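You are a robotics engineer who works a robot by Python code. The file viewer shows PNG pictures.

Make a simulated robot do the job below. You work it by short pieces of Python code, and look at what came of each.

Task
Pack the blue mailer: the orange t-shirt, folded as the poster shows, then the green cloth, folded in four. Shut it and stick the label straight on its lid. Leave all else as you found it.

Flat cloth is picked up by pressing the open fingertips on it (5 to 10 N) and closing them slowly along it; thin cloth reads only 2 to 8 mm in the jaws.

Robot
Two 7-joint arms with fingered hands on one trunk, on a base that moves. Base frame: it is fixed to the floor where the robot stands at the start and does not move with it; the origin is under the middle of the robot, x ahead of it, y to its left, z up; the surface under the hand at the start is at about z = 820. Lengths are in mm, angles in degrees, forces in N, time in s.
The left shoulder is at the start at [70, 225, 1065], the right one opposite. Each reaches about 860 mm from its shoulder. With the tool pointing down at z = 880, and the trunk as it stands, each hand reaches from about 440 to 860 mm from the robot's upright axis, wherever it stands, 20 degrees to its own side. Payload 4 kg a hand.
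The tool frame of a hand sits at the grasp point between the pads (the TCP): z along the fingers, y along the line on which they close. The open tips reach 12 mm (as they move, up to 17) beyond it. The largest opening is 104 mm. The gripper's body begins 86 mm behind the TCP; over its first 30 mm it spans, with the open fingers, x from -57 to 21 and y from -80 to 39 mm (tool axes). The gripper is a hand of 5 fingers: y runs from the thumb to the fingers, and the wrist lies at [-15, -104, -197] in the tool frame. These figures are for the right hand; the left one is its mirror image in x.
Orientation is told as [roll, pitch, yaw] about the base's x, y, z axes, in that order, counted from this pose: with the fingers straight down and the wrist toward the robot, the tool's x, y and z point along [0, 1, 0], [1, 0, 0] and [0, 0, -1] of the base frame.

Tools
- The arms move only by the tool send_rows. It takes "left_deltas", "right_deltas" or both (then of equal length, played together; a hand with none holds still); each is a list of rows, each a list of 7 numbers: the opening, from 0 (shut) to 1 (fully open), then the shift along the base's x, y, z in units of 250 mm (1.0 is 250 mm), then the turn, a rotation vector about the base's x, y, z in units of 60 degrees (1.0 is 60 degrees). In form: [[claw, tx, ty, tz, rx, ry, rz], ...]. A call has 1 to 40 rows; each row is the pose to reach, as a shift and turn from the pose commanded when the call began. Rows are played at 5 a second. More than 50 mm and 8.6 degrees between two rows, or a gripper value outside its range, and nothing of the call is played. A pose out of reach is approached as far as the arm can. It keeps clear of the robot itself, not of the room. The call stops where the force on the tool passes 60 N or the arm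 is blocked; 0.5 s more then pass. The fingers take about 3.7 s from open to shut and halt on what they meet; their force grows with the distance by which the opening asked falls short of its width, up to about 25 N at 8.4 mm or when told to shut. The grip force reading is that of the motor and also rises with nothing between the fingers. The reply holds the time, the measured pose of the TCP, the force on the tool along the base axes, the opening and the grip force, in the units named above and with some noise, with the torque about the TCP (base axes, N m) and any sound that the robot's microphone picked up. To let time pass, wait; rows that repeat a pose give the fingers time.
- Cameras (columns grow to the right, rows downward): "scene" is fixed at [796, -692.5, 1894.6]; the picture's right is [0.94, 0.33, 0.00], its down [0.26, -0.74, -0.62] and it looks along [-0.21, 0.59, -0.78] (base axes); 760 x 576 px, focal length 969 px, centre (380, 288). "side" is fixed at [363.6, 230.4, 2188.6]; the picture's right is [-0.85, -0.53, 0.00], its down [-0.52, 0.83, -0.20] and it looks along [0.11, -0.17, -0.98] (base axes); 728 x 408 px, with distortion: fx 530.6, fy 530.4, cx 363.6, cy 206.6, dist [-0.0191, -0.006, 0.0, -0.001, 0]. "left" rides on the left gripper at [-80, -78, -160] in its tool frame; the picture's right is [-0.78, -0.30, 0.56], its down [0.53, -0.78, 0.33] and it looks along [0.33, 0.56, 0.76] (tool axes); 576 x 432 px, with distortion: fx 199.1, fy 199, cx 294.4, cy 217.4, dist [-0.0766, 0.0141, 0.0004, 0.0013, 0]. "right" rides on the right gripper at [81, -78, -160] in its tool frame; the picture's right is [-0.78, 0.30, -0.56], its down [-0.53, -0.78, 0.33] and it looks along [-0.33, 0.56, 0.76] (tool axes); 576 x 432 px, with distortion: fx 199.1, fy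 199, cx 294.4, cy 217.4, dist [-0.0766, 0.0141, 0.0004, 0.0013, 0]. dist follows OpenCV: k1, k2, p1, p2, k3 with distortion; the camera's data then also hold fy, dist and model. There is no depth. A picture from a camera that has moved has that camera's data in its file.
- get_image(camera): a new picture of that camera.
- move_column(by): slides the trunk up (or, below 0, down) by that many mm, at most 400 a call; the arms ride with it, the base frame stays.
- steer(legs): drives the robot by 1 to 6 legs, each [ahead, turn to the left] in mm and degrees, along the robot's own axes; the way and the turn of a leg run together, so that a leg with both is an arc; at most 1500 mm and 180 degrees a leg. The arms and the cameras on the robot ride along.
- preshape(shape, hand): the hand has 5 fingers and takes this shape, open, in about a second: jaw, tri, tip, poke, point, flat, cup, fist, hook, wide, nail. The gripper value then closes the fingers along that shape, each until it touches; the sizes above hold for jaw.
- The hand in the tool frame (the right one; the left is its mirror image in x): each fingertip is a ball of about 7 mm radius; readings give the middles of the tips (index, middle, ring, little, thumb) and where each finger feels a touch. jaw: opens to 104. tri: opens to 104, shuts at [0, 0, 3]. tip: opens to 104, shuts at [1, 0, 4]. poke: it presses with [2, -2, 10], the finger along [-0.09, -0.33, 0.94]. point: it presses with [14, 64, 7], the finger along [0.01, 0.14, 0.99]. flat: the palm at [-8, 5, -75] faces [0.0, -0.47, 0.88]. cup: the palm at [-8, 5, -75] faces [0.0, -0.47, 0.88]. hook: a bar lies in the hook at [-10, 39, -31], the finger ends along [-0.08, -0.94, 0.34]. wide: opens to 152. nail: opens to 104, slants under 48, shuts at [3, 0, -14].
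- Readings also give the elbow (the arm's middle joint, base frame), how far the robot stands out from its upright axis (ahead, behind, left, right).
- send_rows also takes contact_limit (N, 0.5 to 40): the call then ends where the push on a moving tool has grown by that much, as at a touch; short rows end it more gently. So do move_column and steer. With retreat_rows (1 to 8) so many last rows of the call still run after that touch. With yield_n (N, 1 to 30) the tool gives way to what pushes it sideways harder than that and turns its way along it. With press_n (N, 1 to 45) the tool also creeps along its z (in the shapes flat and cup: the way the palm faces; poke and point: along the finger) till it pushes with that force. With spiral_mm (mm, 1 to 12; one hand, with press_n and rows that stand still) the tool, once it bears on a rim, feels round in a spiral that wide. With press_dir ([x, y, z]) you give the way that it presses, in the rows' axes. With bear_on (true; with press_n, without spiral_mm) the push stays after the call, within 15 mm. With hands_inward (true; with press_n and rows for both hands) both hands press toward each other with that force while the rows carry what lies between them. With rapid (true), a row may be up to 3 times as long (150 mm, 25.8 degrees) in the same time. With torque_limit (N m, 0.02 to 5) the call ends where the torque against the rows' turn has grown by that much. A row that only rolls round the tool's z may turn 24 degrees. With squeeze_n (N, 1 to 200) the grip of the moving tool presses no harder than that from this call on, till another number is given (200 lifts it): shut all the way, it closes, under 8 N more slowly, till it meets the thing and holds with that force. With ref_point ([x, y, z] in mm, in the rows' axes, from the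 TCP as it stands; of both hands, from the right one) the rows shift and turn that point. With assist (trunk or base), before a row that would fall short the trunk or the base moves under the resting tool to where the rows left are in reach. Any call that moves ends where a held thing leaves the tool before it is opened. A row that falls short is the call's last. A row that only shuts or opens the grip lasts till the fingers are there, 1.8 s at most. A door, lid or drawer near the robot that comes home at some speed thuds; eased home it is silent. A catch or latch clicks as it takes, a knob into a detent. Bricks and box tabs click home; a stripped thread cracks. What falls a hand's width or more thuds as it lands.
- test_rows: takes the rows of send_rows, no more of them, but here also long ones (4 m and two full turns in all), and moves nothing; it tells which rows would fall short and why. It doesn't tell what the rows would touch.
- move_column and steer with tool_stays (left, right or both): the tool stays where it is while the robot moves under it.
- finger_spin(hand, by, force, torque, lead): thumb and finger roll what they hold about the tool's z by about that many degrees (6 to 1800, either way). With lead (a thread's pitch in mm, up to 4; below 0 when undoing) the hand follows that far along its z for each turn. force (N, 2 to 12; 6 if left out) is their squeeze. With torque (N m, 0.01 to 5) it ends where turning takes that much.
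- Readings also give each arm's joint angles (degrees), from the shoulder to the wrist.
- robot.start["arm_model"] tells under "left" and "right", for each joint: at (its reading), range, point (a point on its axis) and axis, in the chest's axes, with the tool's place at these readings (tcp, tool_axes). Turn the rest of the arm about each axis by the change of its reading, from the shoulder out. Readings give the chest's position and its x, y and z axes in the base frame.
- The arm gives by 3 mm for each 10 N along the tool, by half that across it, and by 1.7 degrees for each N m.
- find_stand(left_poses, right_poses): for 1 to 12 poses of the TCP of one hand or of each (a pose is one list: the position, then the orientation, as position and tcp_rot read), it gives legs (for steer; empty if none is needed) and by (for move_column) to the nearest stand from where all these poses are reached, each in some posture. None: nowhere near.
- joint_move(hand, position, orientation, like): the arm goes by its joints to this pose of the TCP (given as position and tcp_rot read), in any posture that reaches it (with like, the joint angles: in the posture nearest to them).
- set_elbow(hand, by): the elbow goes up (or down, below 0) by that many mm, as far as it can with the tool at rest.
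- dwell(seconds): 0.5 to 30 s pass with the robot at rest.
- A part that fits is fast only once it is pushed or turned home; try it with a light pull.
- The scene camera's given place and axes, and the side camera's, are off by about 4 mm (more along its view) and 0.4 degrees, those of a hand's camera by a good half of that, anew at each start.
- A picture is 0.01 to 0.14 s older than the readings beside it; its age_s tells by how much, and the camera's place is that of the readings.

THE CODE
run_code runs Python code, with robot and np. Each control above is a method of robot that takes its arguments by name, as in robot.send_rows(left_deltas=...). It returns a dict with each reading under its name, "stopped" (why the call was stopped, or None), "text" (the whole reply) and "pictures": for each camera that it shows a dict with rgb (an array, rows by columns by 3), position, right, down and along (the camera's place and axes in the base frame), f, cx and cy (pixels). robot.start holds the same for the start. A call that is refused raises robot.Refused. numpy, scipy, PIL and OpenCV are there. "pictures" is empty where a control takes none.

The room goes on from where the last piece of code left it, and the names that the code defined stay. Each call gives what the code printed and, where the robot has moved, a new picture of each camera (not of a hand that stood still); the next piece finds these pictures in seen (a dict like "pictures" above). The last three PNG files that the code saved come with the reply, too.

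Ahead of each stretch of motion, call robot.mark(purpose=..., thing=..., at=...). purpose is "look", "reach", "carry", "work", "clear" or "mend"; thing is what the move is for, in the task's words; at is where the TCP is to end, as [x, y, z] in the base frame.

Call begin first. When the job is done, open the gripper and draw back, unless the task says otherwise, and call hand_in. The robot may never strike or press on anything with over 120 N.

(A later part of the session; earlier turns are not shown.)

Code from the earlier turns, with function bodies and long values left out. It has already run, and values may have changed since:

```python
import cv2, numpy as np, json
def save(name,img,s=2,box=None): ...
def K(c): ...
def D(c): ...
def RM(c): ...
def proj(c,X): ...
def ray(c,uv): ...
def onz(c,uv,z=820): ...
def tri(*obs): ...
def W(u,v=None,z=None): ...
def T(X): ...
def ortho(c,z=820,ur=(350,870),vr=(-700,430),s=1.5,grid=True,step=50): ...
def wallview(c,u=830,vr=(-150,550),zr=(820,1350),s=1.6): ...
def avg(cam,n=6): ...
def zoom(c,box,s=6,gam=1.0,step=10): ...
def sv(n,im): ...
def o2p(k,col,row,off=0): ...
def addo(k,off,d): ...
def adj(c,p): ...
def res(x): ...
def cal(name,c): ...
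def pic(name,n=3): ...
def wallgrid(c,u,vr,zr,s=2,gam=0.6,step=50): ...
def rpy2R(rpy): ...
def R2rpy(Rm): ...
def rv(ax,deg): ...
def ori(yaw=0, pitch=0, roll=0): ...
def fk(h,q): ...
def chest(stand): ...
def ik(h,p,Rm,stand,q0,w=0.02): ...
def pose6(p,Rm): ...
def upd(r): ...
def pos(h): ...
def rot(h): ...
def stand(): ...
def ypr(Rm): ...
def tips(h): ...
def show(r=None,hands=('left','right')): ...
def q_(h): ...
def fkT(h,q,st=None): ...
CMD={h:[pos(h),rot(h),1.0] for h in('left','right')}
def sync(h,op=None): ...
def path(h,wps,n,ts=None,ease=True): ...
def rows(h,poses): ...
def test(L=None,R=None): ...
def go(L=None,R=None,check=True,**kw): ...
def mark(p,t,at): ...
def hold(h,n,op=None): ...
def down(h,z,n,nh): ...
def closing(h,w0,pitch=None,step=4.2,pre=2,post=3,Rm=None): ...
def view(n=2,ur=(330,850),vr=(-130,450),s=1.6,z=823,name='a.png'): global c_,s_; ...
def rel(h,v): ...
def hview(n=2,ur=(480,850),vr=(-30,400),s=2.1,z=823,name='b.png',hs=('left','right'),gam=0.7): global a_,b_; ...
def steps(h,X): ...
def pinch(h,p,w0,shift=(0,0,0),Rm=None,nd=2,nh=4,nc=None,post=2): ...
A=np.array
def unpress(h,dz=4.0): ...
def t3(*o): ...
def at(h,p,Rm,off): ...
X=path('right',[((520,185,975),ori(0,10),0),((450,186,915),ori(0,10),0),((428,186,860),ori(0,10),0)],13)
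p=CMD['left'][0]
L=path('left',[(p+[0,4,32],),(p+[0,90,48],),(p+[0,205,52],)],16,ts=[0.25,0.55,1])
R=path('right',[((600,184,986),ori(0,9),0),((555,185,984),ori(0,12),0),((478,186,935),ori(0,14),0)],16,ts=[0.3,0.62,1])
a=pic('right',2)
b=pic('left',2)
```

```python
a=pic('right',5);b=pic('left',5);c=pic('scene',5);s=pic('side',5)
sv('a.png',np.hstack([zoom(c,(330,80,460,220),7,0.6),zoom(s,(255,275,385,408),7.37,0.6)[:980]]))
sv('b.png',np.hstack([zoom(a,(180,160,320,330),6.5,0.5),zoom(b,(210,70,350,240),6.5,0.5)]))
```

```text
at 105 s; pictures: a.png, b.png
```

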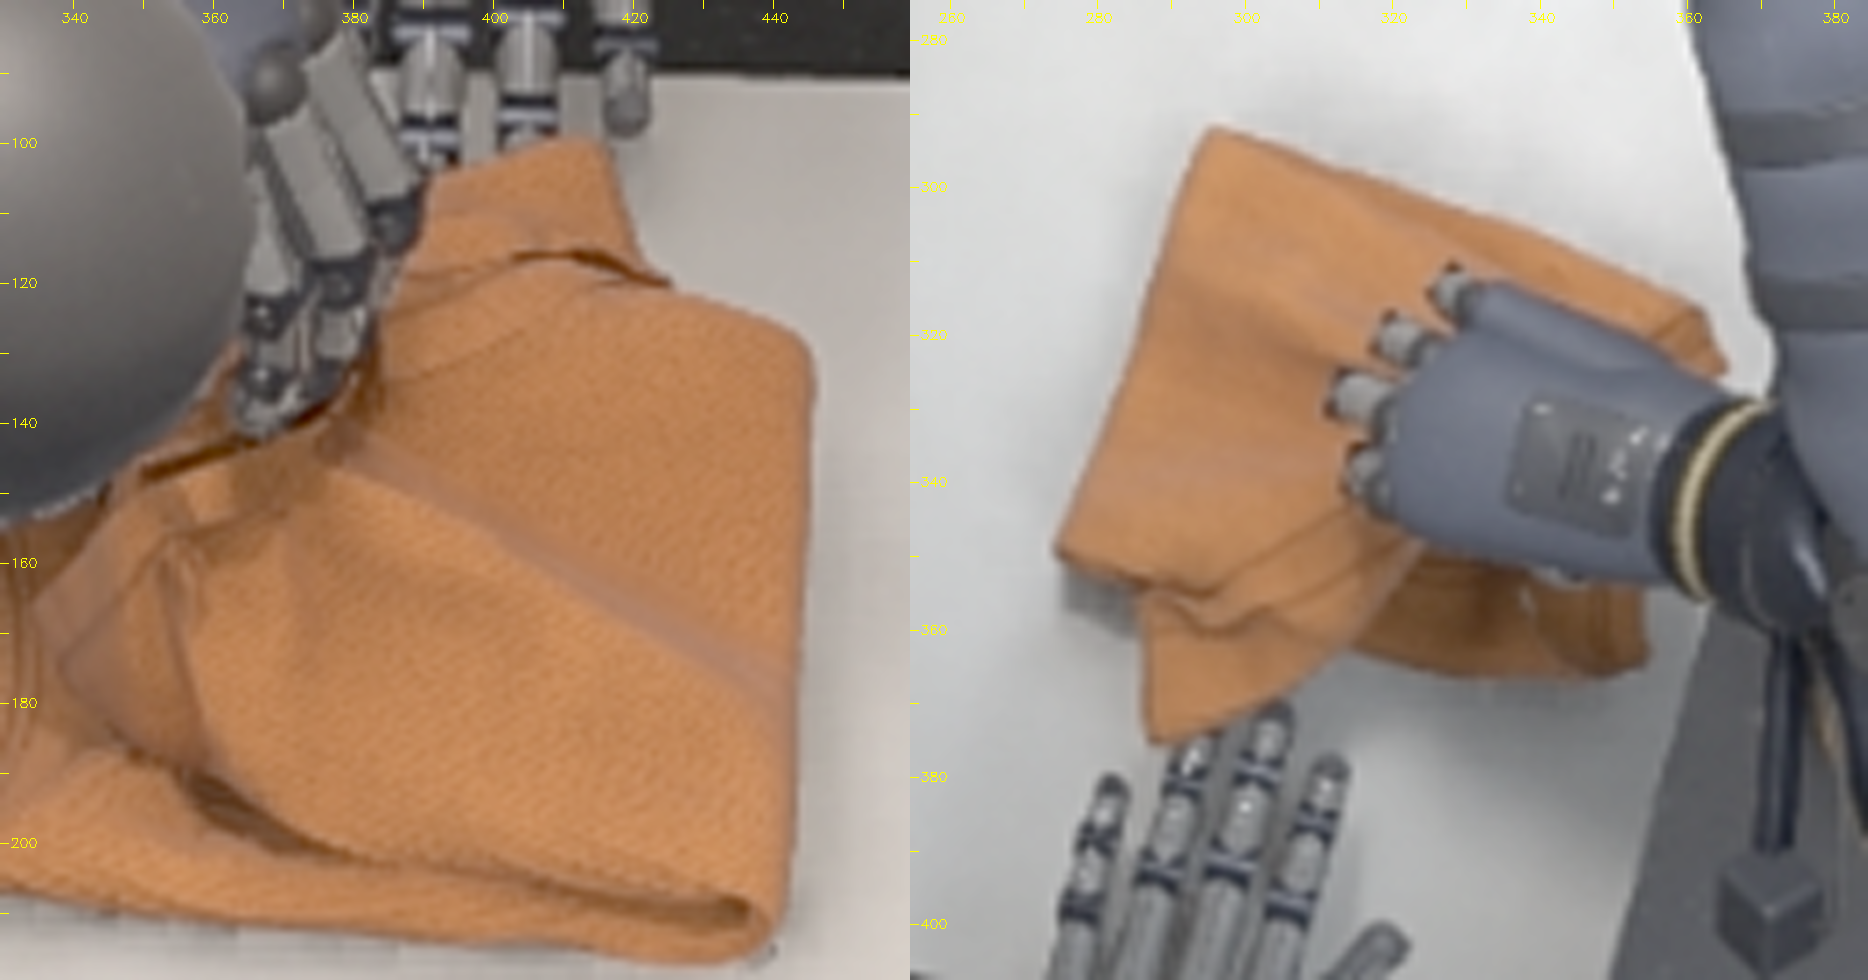

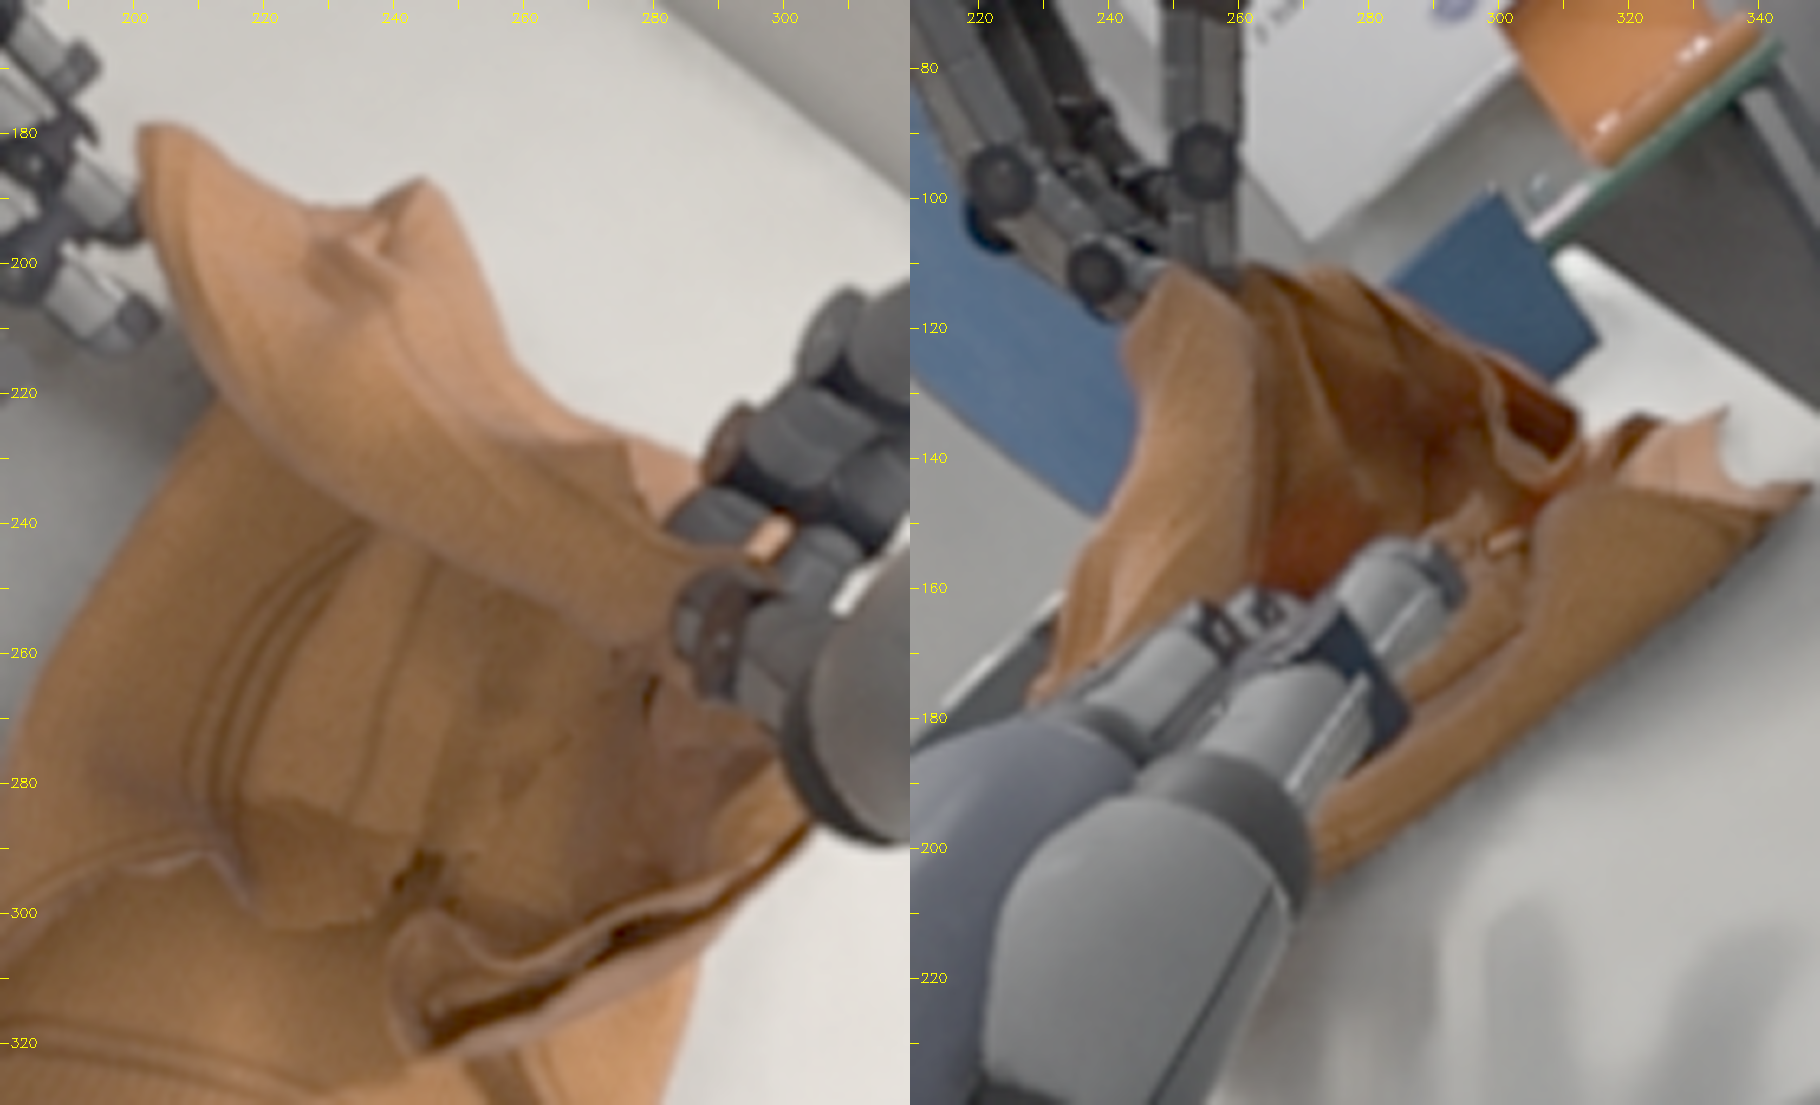

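```python
t3((a,(245,187)),(c,(425,120)),(s,(285.5,355)))
t3((a,(202,179)),(c,(414,99.5)),(s,(287,375)))
t3((a,(234,197)),(c,(411,115.5)),(s,(296,359.5)))
t3((c,(445,130)),(s,(274,349)))
t3((c,(440,215)),(s,(295,292)))
t3((a,(244,321)),(b,(312,133)),(c,(335,165)))
# outline of the hem, seen by scene and side
for pc,ps in [((395,120),(310,352)),((384,124),(320,347))]: t3((c,pc),(s,ps))
```

```text
[568.5 251.7 890.8] [4.3, 4.5, 4.4]
[549.9 299.  884.5] [0.4, 0.3, 0.2]
[543.5 256.7 891.4] [2.4, 3.4, 4.8]
[600. 252. 865.] [0.2, 0.2]
[595.3 107.1 826.1] [0.6, 0.6]
[432.2 178.2 855.7] [0.5, 1.1, 0.7]
[516.9 233.3 898.6] [5.5, 5.5]
[499.  215.8 905.4] [7.5, 7.5]
at 105 s; pictures: none, as the robot has not moved
```

```python
def spheres(h,p,Rm,w):
    yt=w/2+7;S=[]
    for xi,dz in((6,0),(-11,0),(-28,-3),(-43,-15)):
        S+=[(xi,yt,3+dz,8),(xi,yt+12,-16+dz,9),(xi*1.1,0.55*yt+31,-42+dz*0.7,10),(xi*1.15,0.3*yt+27,-63,10),(xi*1.15,25,-85,13)]
    S+=[(-15,-5,-100,38),(-15,-35,-125,38),(-15,-65,-160,42),(-15,-104,-197,48),(0,-yt,3,8),(0,-yt-12,-13,10),(0,-0.5*yt-30,-42,16),(0,-46,-75,23),(81,-78,-160,28),(42,-75,-160,13)]
    S=A(S,float)
    if h=='left': S[:,0]*=-1
    return A(p,float)+T(S[:,:3]@Rm.T),S[:,3]
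def gap(l,r):
    a,ra=spheres('left',*l);b,rb=spheres('right',*r)
    d=np.linalg.norm(a[:,None]-b[None],axis=2)-ra[:,None]-rb[None]
    i,j=np.unravel_index(d.argmin(),d.shape); return round(d.min(),1),int(i),int(j)
for ry in (0,25,45):
  for ly,lp,lr in [(-50,0,0),(-60,15,0),(-60,25,0),(-50,15,-15),(-75,20,0)]:
    print(ry,(ly,lp,lr),gap(((543,254,885),ori(ly,lp,lr),60),((479,186,935),ori(ry,12),0)),gap(((425,245,850),ori(-75,15,0),0),((428,176,852),ori(ry,8),0)))
sv('a.png',np.hstack([ortho(s,890,(440,640),(130,330),4.5,step=20),ortho(c,890,(440,640),(130,330),4.5,step=20)]))
aa=dict(a);aa['rgb']=(255*(a['rgb']/255.)**0.55).astype(np.uint8)
sv('b.png',ortho(aa,890,(440,640),(130,330),4.5,step=20))
```

```text
0 (-50, 0, 0) (np.float64(12.6), 28, 28) (np.float64(25.8), 7, 2)
0 (-60, 15, 0) (np.float64(30.2), 28, 28) (np.float64(25.8), 7, 2)
0 (-60, 25, 0) (np.float64(47.7), 3, 2) (np.float64(25.8), 7, 2)
0 (-50, 15, -15) (np.float64(40.9), 28, 28) (np.float64(25.8), 7, 2)
0 (-75, 20, 0) (np.float64(40.4), 2, 1) (np.float64(25.8), 7, 2)
25 (-50, 0, 0) (np.float64(35.1), 20, 2) (np.float64(13.2), 7, 2)
25 (-60, 15, 0) (np.float64(38.0), 4, 2) (np.float64(13.2), 7, 2)
25 (-60, 25, 0) (np.float64(43.7), 3, 2) (np.float64(13.2), 7, 2)
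25 (-50, 15, -15) (np.float64(60.0), 4, 2) (np.float64(13.2), 7, 2)
25 (-75, 20, 0) (np.float64(40.2), 3, 2) (np.float64(13.2), 7, 2)
45 (-50, 0, 0) (np.float64(35.4), 20, 2) (np.float64(5.2), 7, 2)
45 (-60, 15, 0) (np.float64(38.7), 4, 2) (np.float64(5.2), 7, 2)
45 (-60, 25, 0) (np.float64(43.5), 4, 2) (np.float64(5.2), 7, 2)
45 (-50, 15, -15) (np.float64(61.0), 3, 7) (np.float64(5.2), 7, 2)
45 (-75, 20, 0) (np.float64(39.1), 2, 6) (np.float64(5.2), 7, 2)
at 105 s; pictures: a.png, b.png
```

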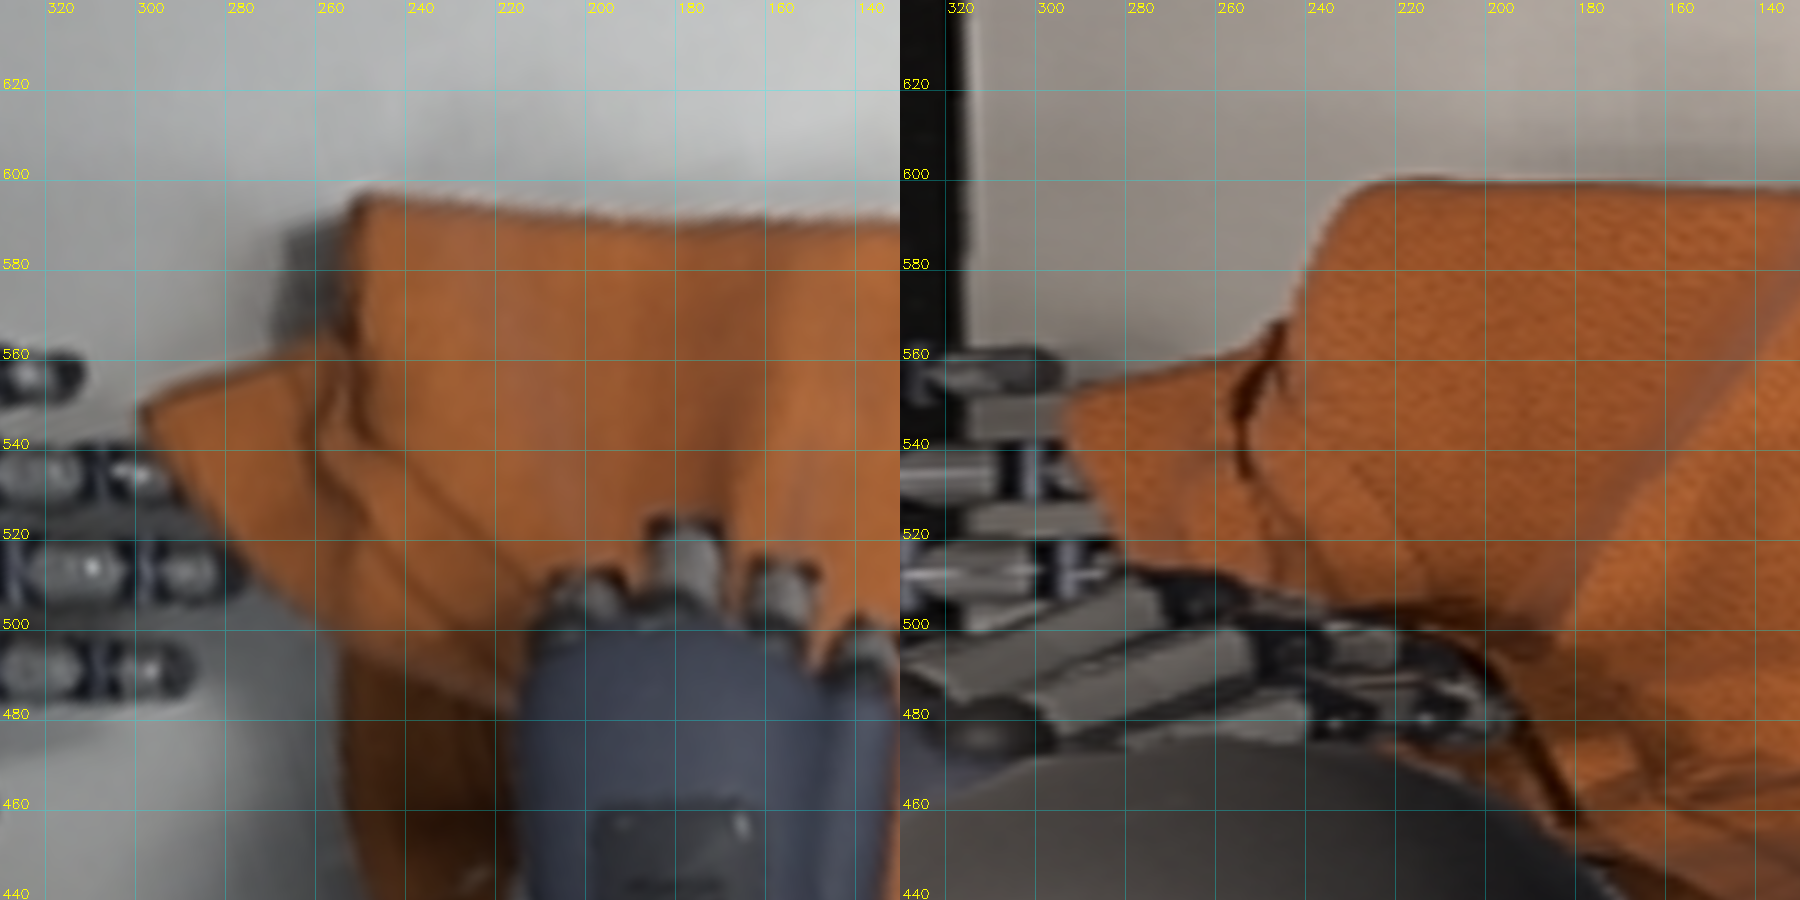

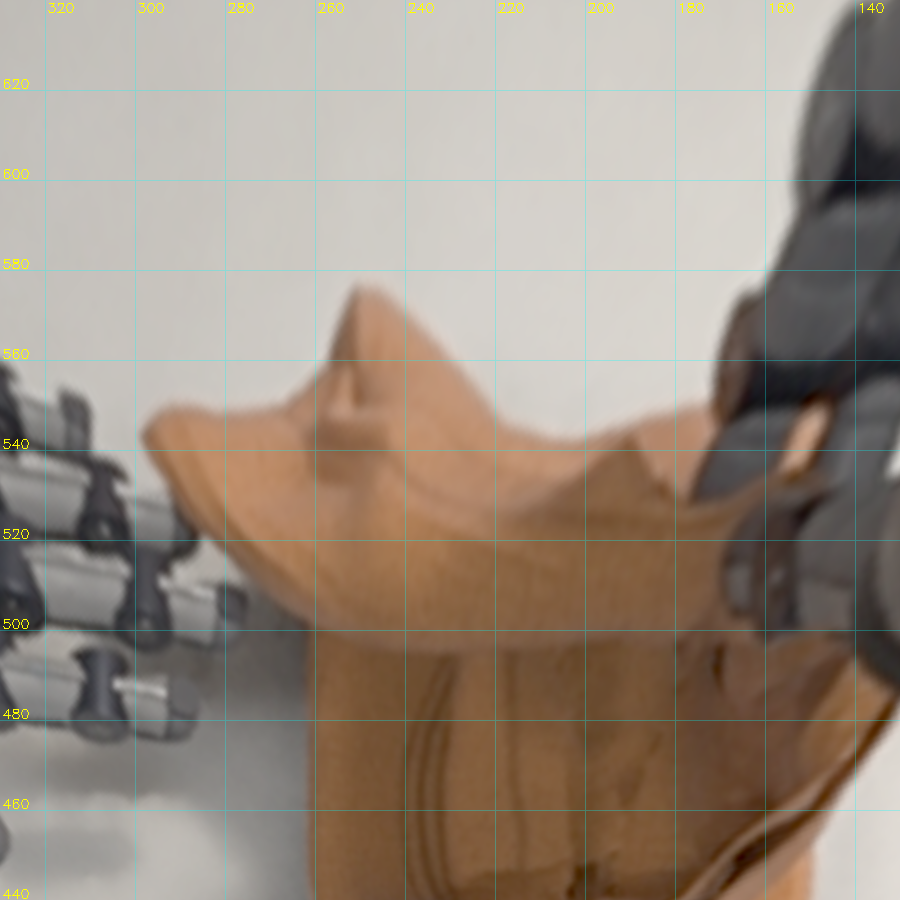

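```python
Rg=ori(-56,-6,-8)
print(gap(((547,250,888),Rg,36),(pos('right'),rot('right'),0)),gap(((547,250,925),Rg,36),(pos('right'),rot('right'),0)))
mark('mend','orange t-shirt',(547,250,888))
L=path('left',[((505,388,822),ori(-88,26),104),((530,365,900),ori(-75,12,-3),104),((545,320,945),ori(-66,4,-6),104)],9,ts=[0.25,0.68,1])
print(steps('left',L))
r=go(L=L)
show(robot.preshape(shape='jaw',hand='left'),['left'])
L=path('left',[((547,265,940),ori(-58,-4,-8),50),((547,252,918),Rg,36)],10)
r=go(L=L)
print(tips('left'))
a=pic('right',3);b=pic('left',3)
sv('b.png',np.hstack([zoom(a,(160,130,340,310),5,0.5),zoom(b,(230,180,410,360),5,0.5)]))
```

```text
(np.float64(38.3), 28, 20) (np.float64(51.0), 28, 28)
(np.float64(34.1), np.float64(6.1))
test: every row is in reach
t 106.9 stopped: None
  > left joints allow a turn about the tool's z of: [160.0, -170.0]
stand [  63.1  176.7   -0.1 1144.1]
left [543.7 320.2 940.3] ypr [-66.4   3.9  -5.7] F [ 0.  -0.5  0.4] w 0.0 g 0.0 elbow [ 320.  667. 1081.] q [ 69.  57. -66. 111.  98. -61. -17.]
t 107.8 stopped: None
stand [  63.2  176.8   -0.1 1144.1]
left [543.9 320.4 940.3] ypr [-66.5   4.   -5.7] F [-0.1 -0.2  0.2] w 100.0 g 0.0 elbow [ 320.  667. 1080.] q [ 69.  57. -66. 111.  98. -61. -17.]
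test: every row is in reach
t 110.3 stopped: None
  > left joints allow a turn about the tool's z of: [170.0, -180.0]
stand [  63.1  176.7   -0.1 1145.2]
left [545.4 252.1 913.2] ypr [-56.4  -5.6  -7.6] F [-0.2 -0.1 -0.5] w 35.4 g 0.0 elbow [ 379.  612. 1077.] q [ 73.  43. -74. 109.  82. -66.  10.]
[[552.6 229.4 908.2]
 [567.7 237.6 906.1]
 [581.4 246.5 907.9]
 [597.1 252.7 916.5]
 [532.4 269.4 913.4]]
at 110 s; pictures: scene, left, side, b.png
```

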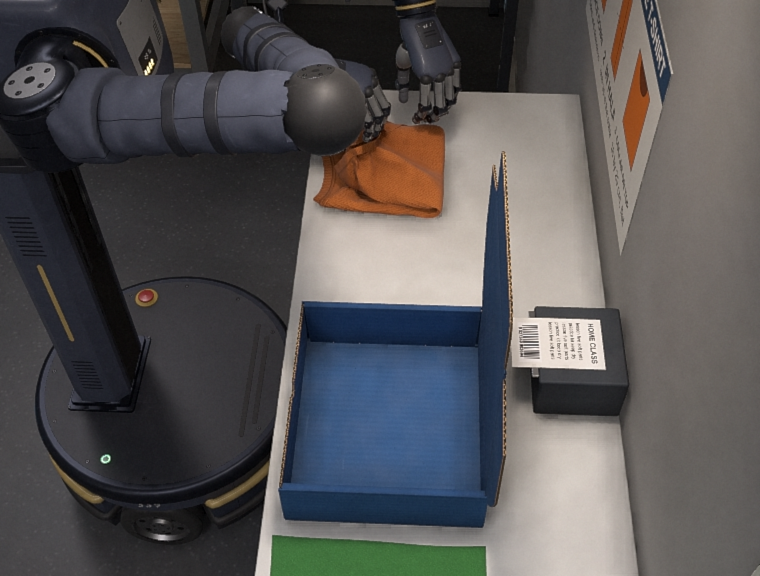

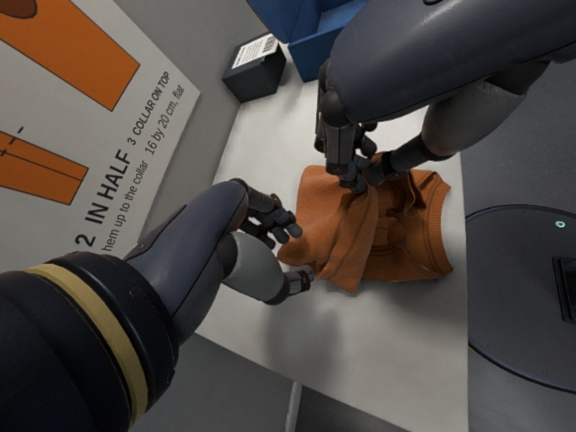

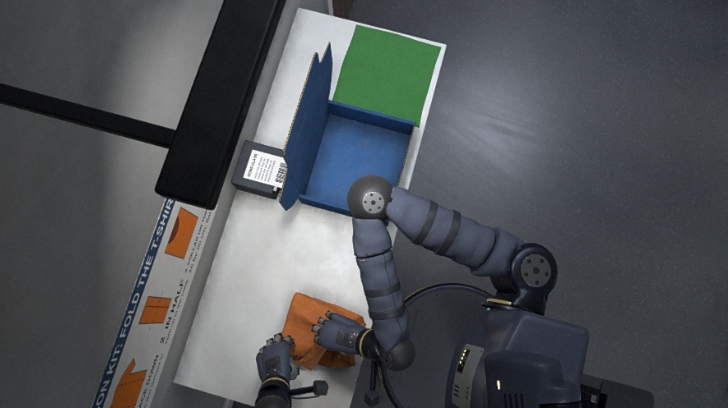

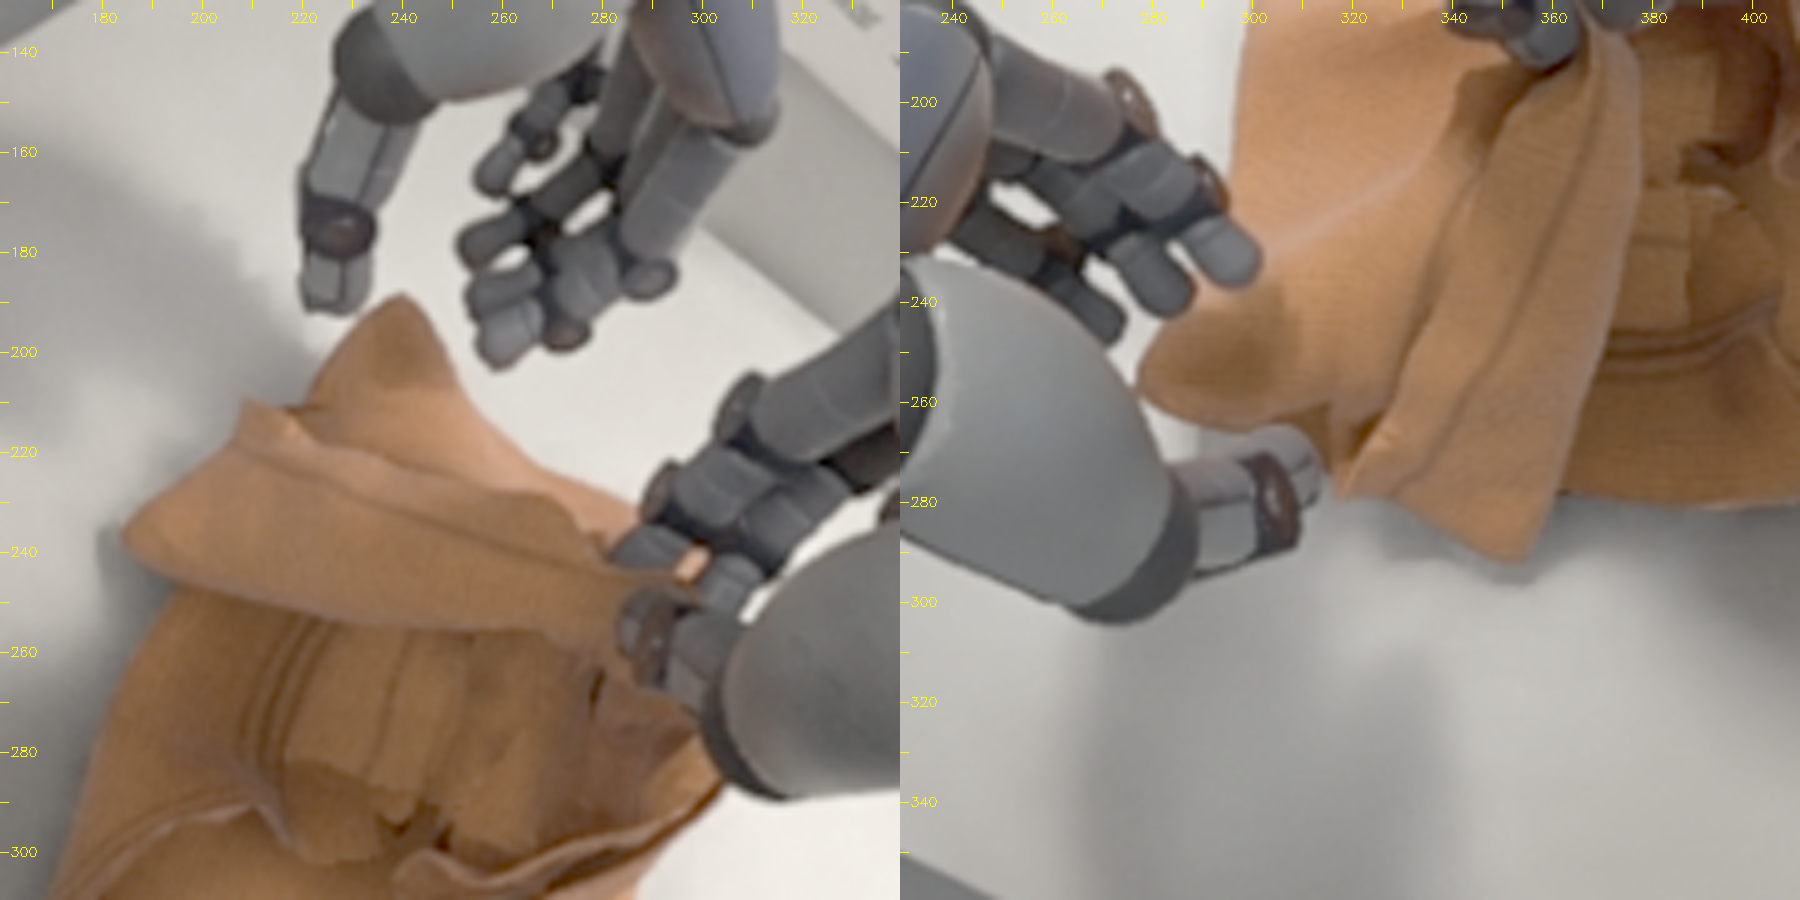

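```python
sync('left',36/104)
t3((a,(208,209.5)),(b,(316.5,278)))
t3((a,(184,237)),(b,(354,292)))
t3((a,(218,213)),(b,(324,266)))
t3((a,(208.5,218)),(b,(326,278)))
t3((a,(240,189)),(b,(277,256)))
t3((a,(265,228.5)),(b,(346,203)))
t3((a,(225,211)),(b,(316,261)))
s=pic('side',3);c=pic('scene',3)
sv('a.png',np.hstack([zoom(c,(330,80,460,220),7,0.6),zoom(s,(255,275,385,408),7.37,0.6)[:980]]))
sv('b.png',zoom(b,(260,130,470,310),7,0.6))
```

```text
[543.  271.6 849.5] [1.7, 1.7]
[500.3 278.  832.3] [0.3, 0.3]
[529.1 258.1 871.3] [2.4, 2.4]
[531.7 267.2 848.8] [0.6, 0.6]
[593.7 252.8 866.5] [0.1, 0.1]
[499.7 209.5 927.2] [5.5, 5.5]
[540.4 252.9 868.1] [1.5, 1.5]
at 110 s; pictures: a.png, b.png
```

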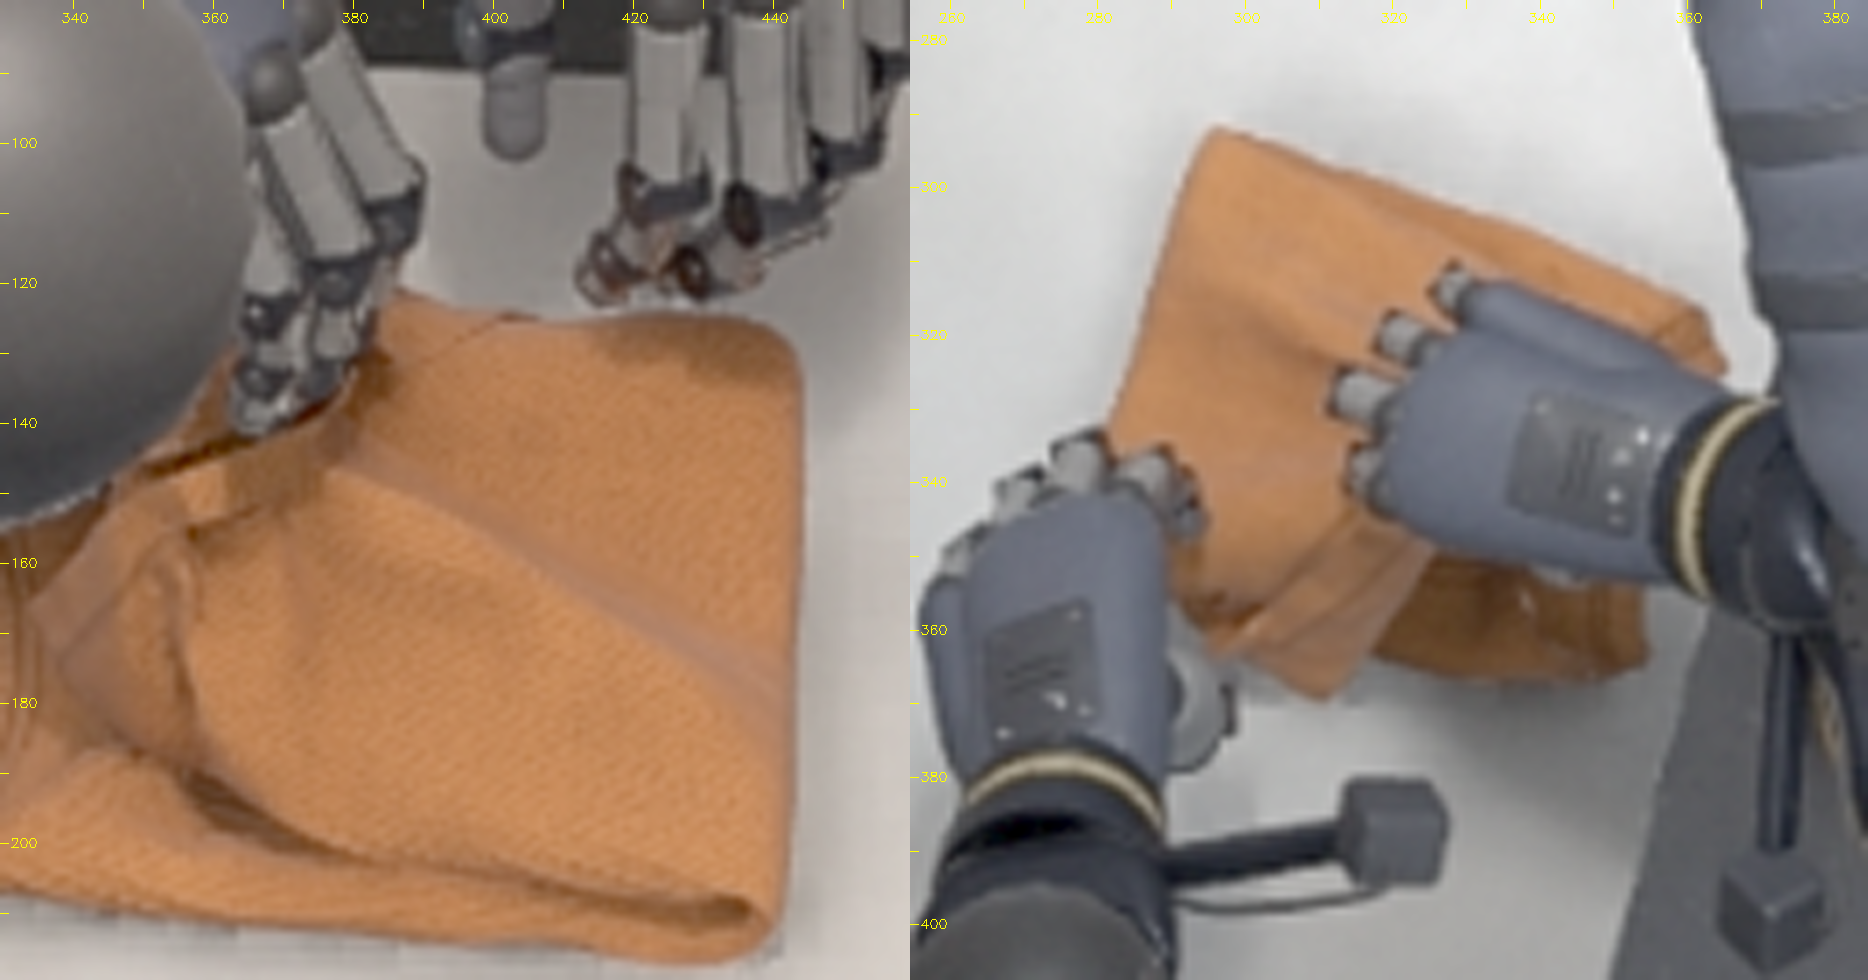

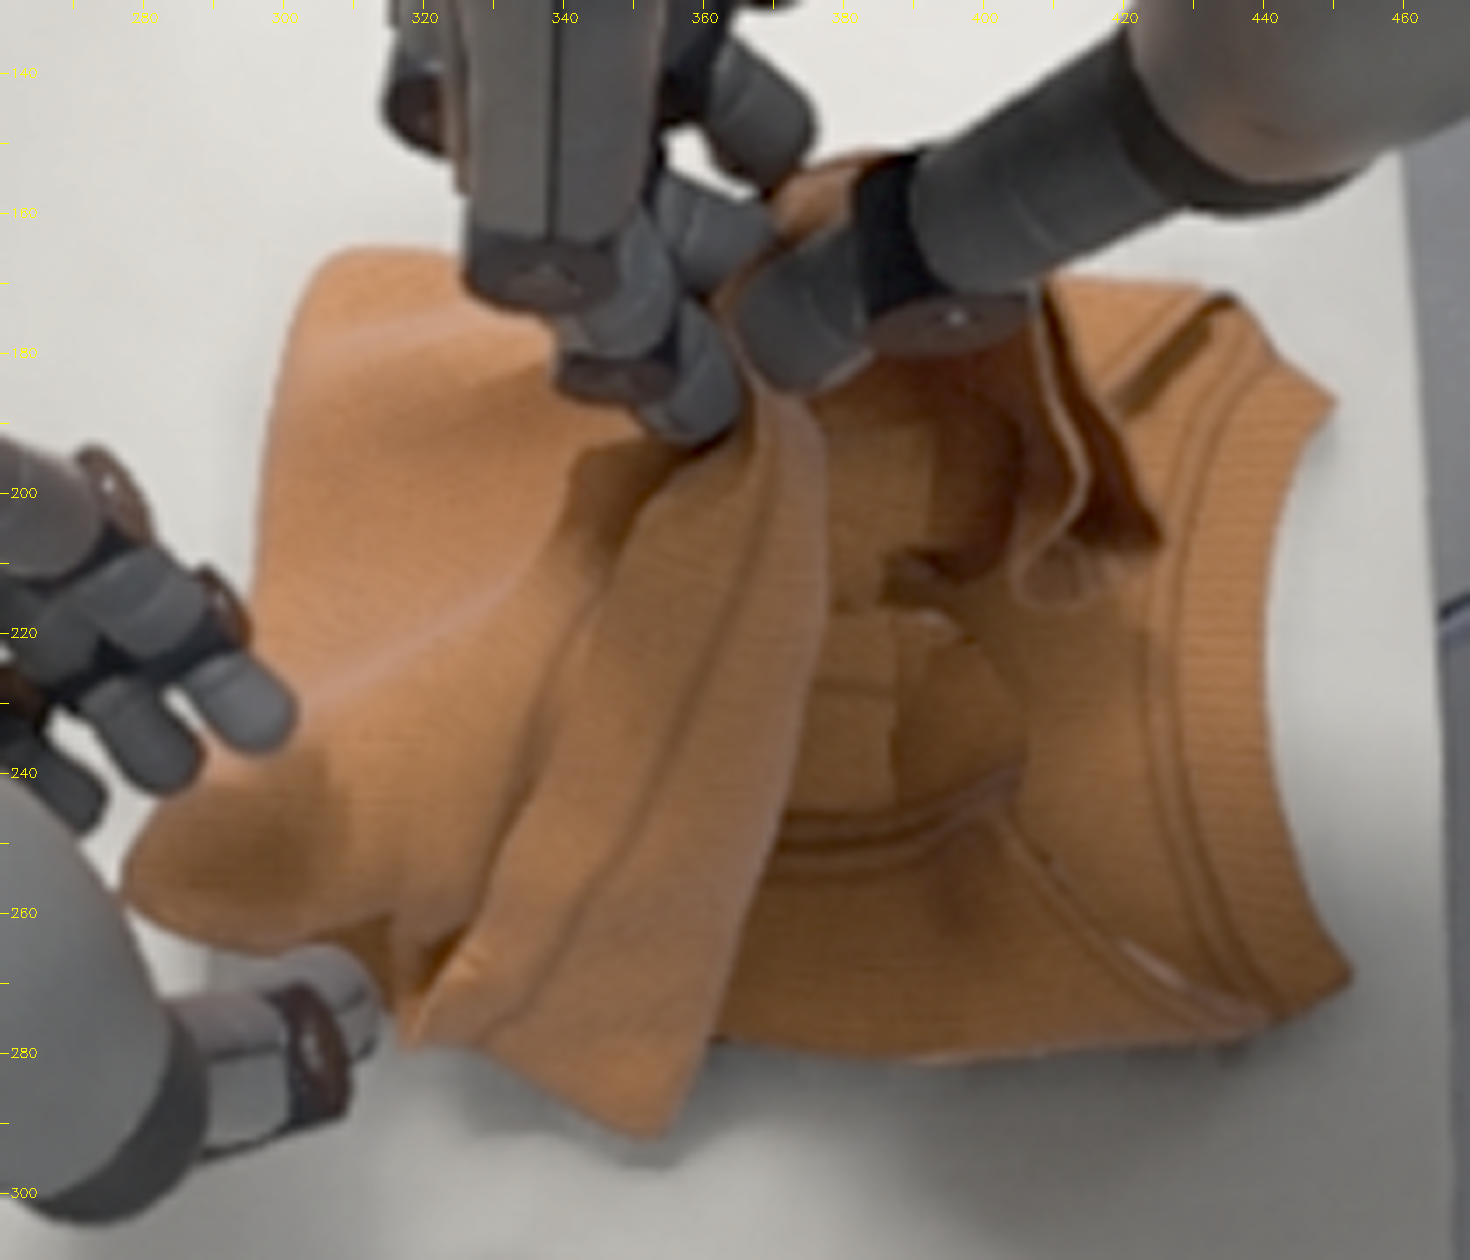

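```python
Rk=ori(-22,-10,-42); off=(-6,37,3.5)
pts=[(572,268,885),(568,258,859),(520,257,857),(480,257,857),(445,257,855)]
for p in pts: print(at('left',p,Rk,off),gap((at('left',p,Rk,off),Rk,60),(pos('right'),rot('right'),0)), (T(A([[-6,37,3.5],[11,37,4],[27,37,0],[43,39,-12],[0,-37,2]])@Rk.T)+at('left',p,Rk,off)).round().tolist())
L=path('left',[((548,285,905),ori(-35,-9,-28),60),(at('left',(571,264,875),Rk,off),Rk,60),(at('left',pts[1],Rk,off),Rk,60)],11,ts=[0.45,0.8,1])
print(steps('left',L))
r=go(L=L)
a=pic('right',3);b=pic('left',3)
sv('b.png',np.hstack([zoom(a,(140,130,320,310),5,0.5),zoom(b,(230,150,410,330),5,0.5)]))
```

```text
[540.5 288.  890. ] (np.float64(101.6), 24, 0) [[572.0, 268.0, 885.0], [575.0, 280.0, 873.0], [579.0, 294.0, 866.0], [588.0, 312.0, 864.0], [506.0, 301.0, 895.0]]
[536.5 278.  864. ] (np.float64(103.8), 24, 0) [[568.0, 258.0, 859.0], [571.0, 270.0, 847.0], [575.0, 284.0, 840.0], [584.0, 302.0, 838.0], [502.0, 291.0, 869.0]]
[488.5 277.  862. ] (np.float64(70.2), 28, 28) [[520.0, 257.0, 857.0], [523.0, 269.0, 845.0], [527.0, 283.0, 838.0], [536.0, 301.0, 836.0], [454.0, 290.0, 867.0]]
[448.5 277.  862. ] (np.float64(41.8), 28, 28) [[480.0, 257.0, 857.0], [483.0, 269.0, 845.0], [487.0, 283.0, 838.0], [496.0, 301.0, 836.0], [414.0, 290.0, 867.0]]
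[413.5 277.  860. ] (np.float64(25.9), 28, 28) [[445.0, 257.0, 855.0], [448.0, 269.0, 843.0], [452.0, 283.0, 836.0], [461.0, 301.0, 834.0], [379.0, 290.0, 865.0]]
(np.float64(9.5), np.float64(7.9))
test: every row is in reach
t 113.0 stopped: None
  > left joints allow a turn about the tool's z of: [170.0, -180.0]
stand [  63.1  176.8   -0.1 1145.1]
left [536.9 278.1 864. ] ypr [-21.9 -10.2 -42. ] F [-0.7 -0.9  0.8] w 59.2 g 0.1 elbow [ 302.  664. 1036.] q [ 55.  56. -69. 108.  90. -45.  37.]
at 113 s; pictures: scene, left, side, b.png
```

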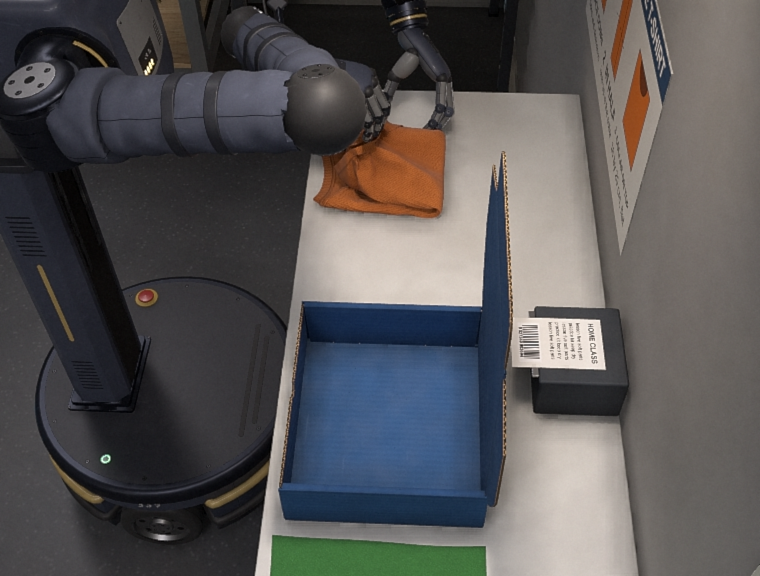

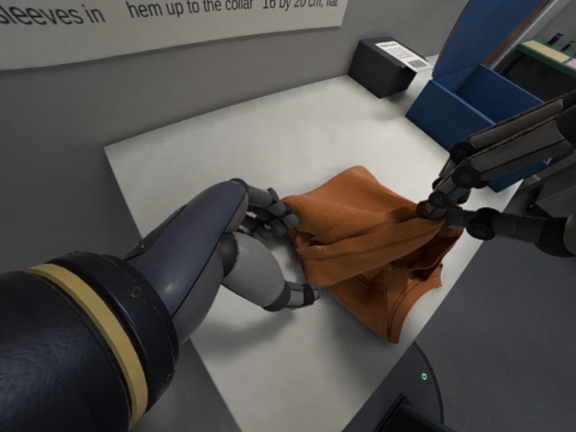

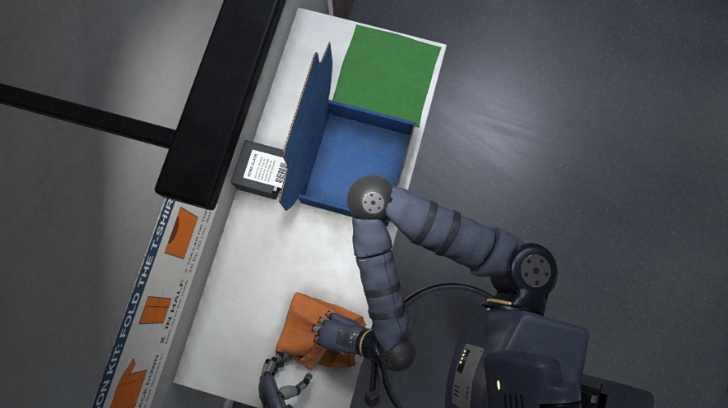

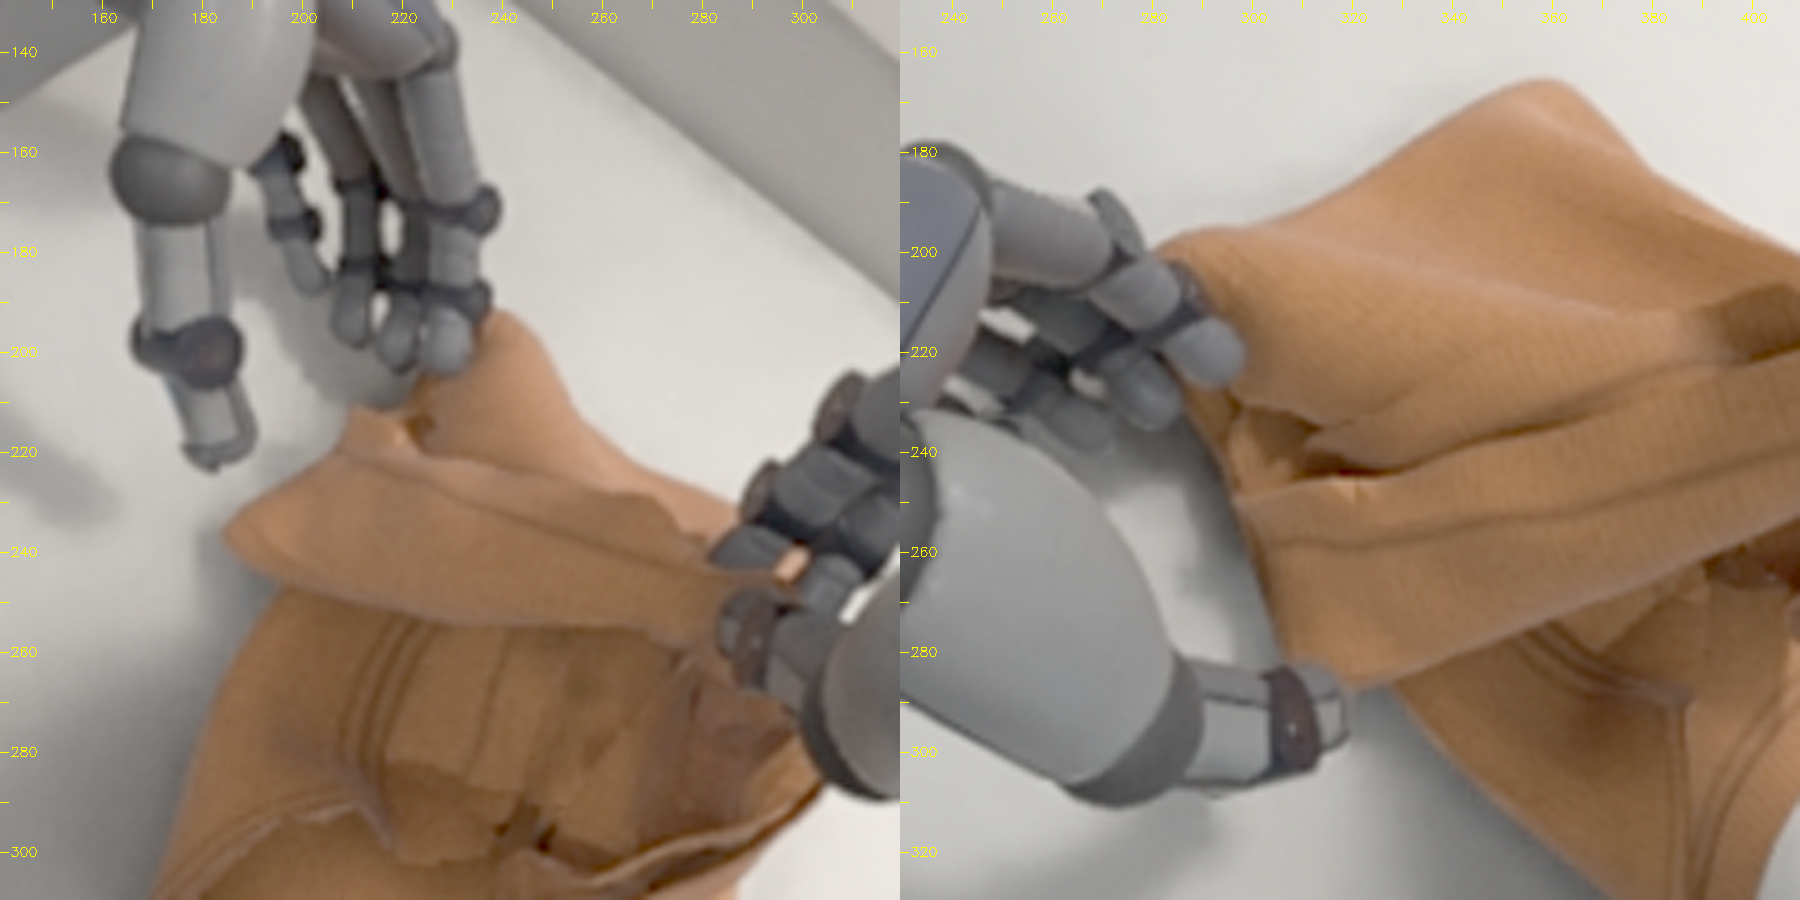

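```python
L=path('left',[(at('left',(545,253,854),Rk,off),),(at('left',(510,256,856),Rk,off),),(at('left',(465,260,858),Rk,off),)],12)
r=go(L=L)
a=pic('right',3);b=pic('left',3)
sv('b.png',np.hstack([zoom(a,(100,170,320,390),4,0.5),zoom(b,(210,130,430,350),4,0.5)]))
view(ur=(370,650),vr=(60,360),s=3,z=850)
```

```text
test: every row is in reach
t 115.6 stopped: None
  > left joints allow a turn about the tool's z of: [10.0, -130.0]
stand [  63.   176.9   -0.1 1144.3]
left [433.6 279.6 863.7] ypr [-21.8 -10.2 -42. ] F [0.2 0.2 0.4] w 59.2 g 0.1 elbow [ 246.  700. 1057.] q [ 50.  68. -72. 129.  77. -39.  51.]
at 116 s; pictures: scene, left, side, b.png, a.png
```

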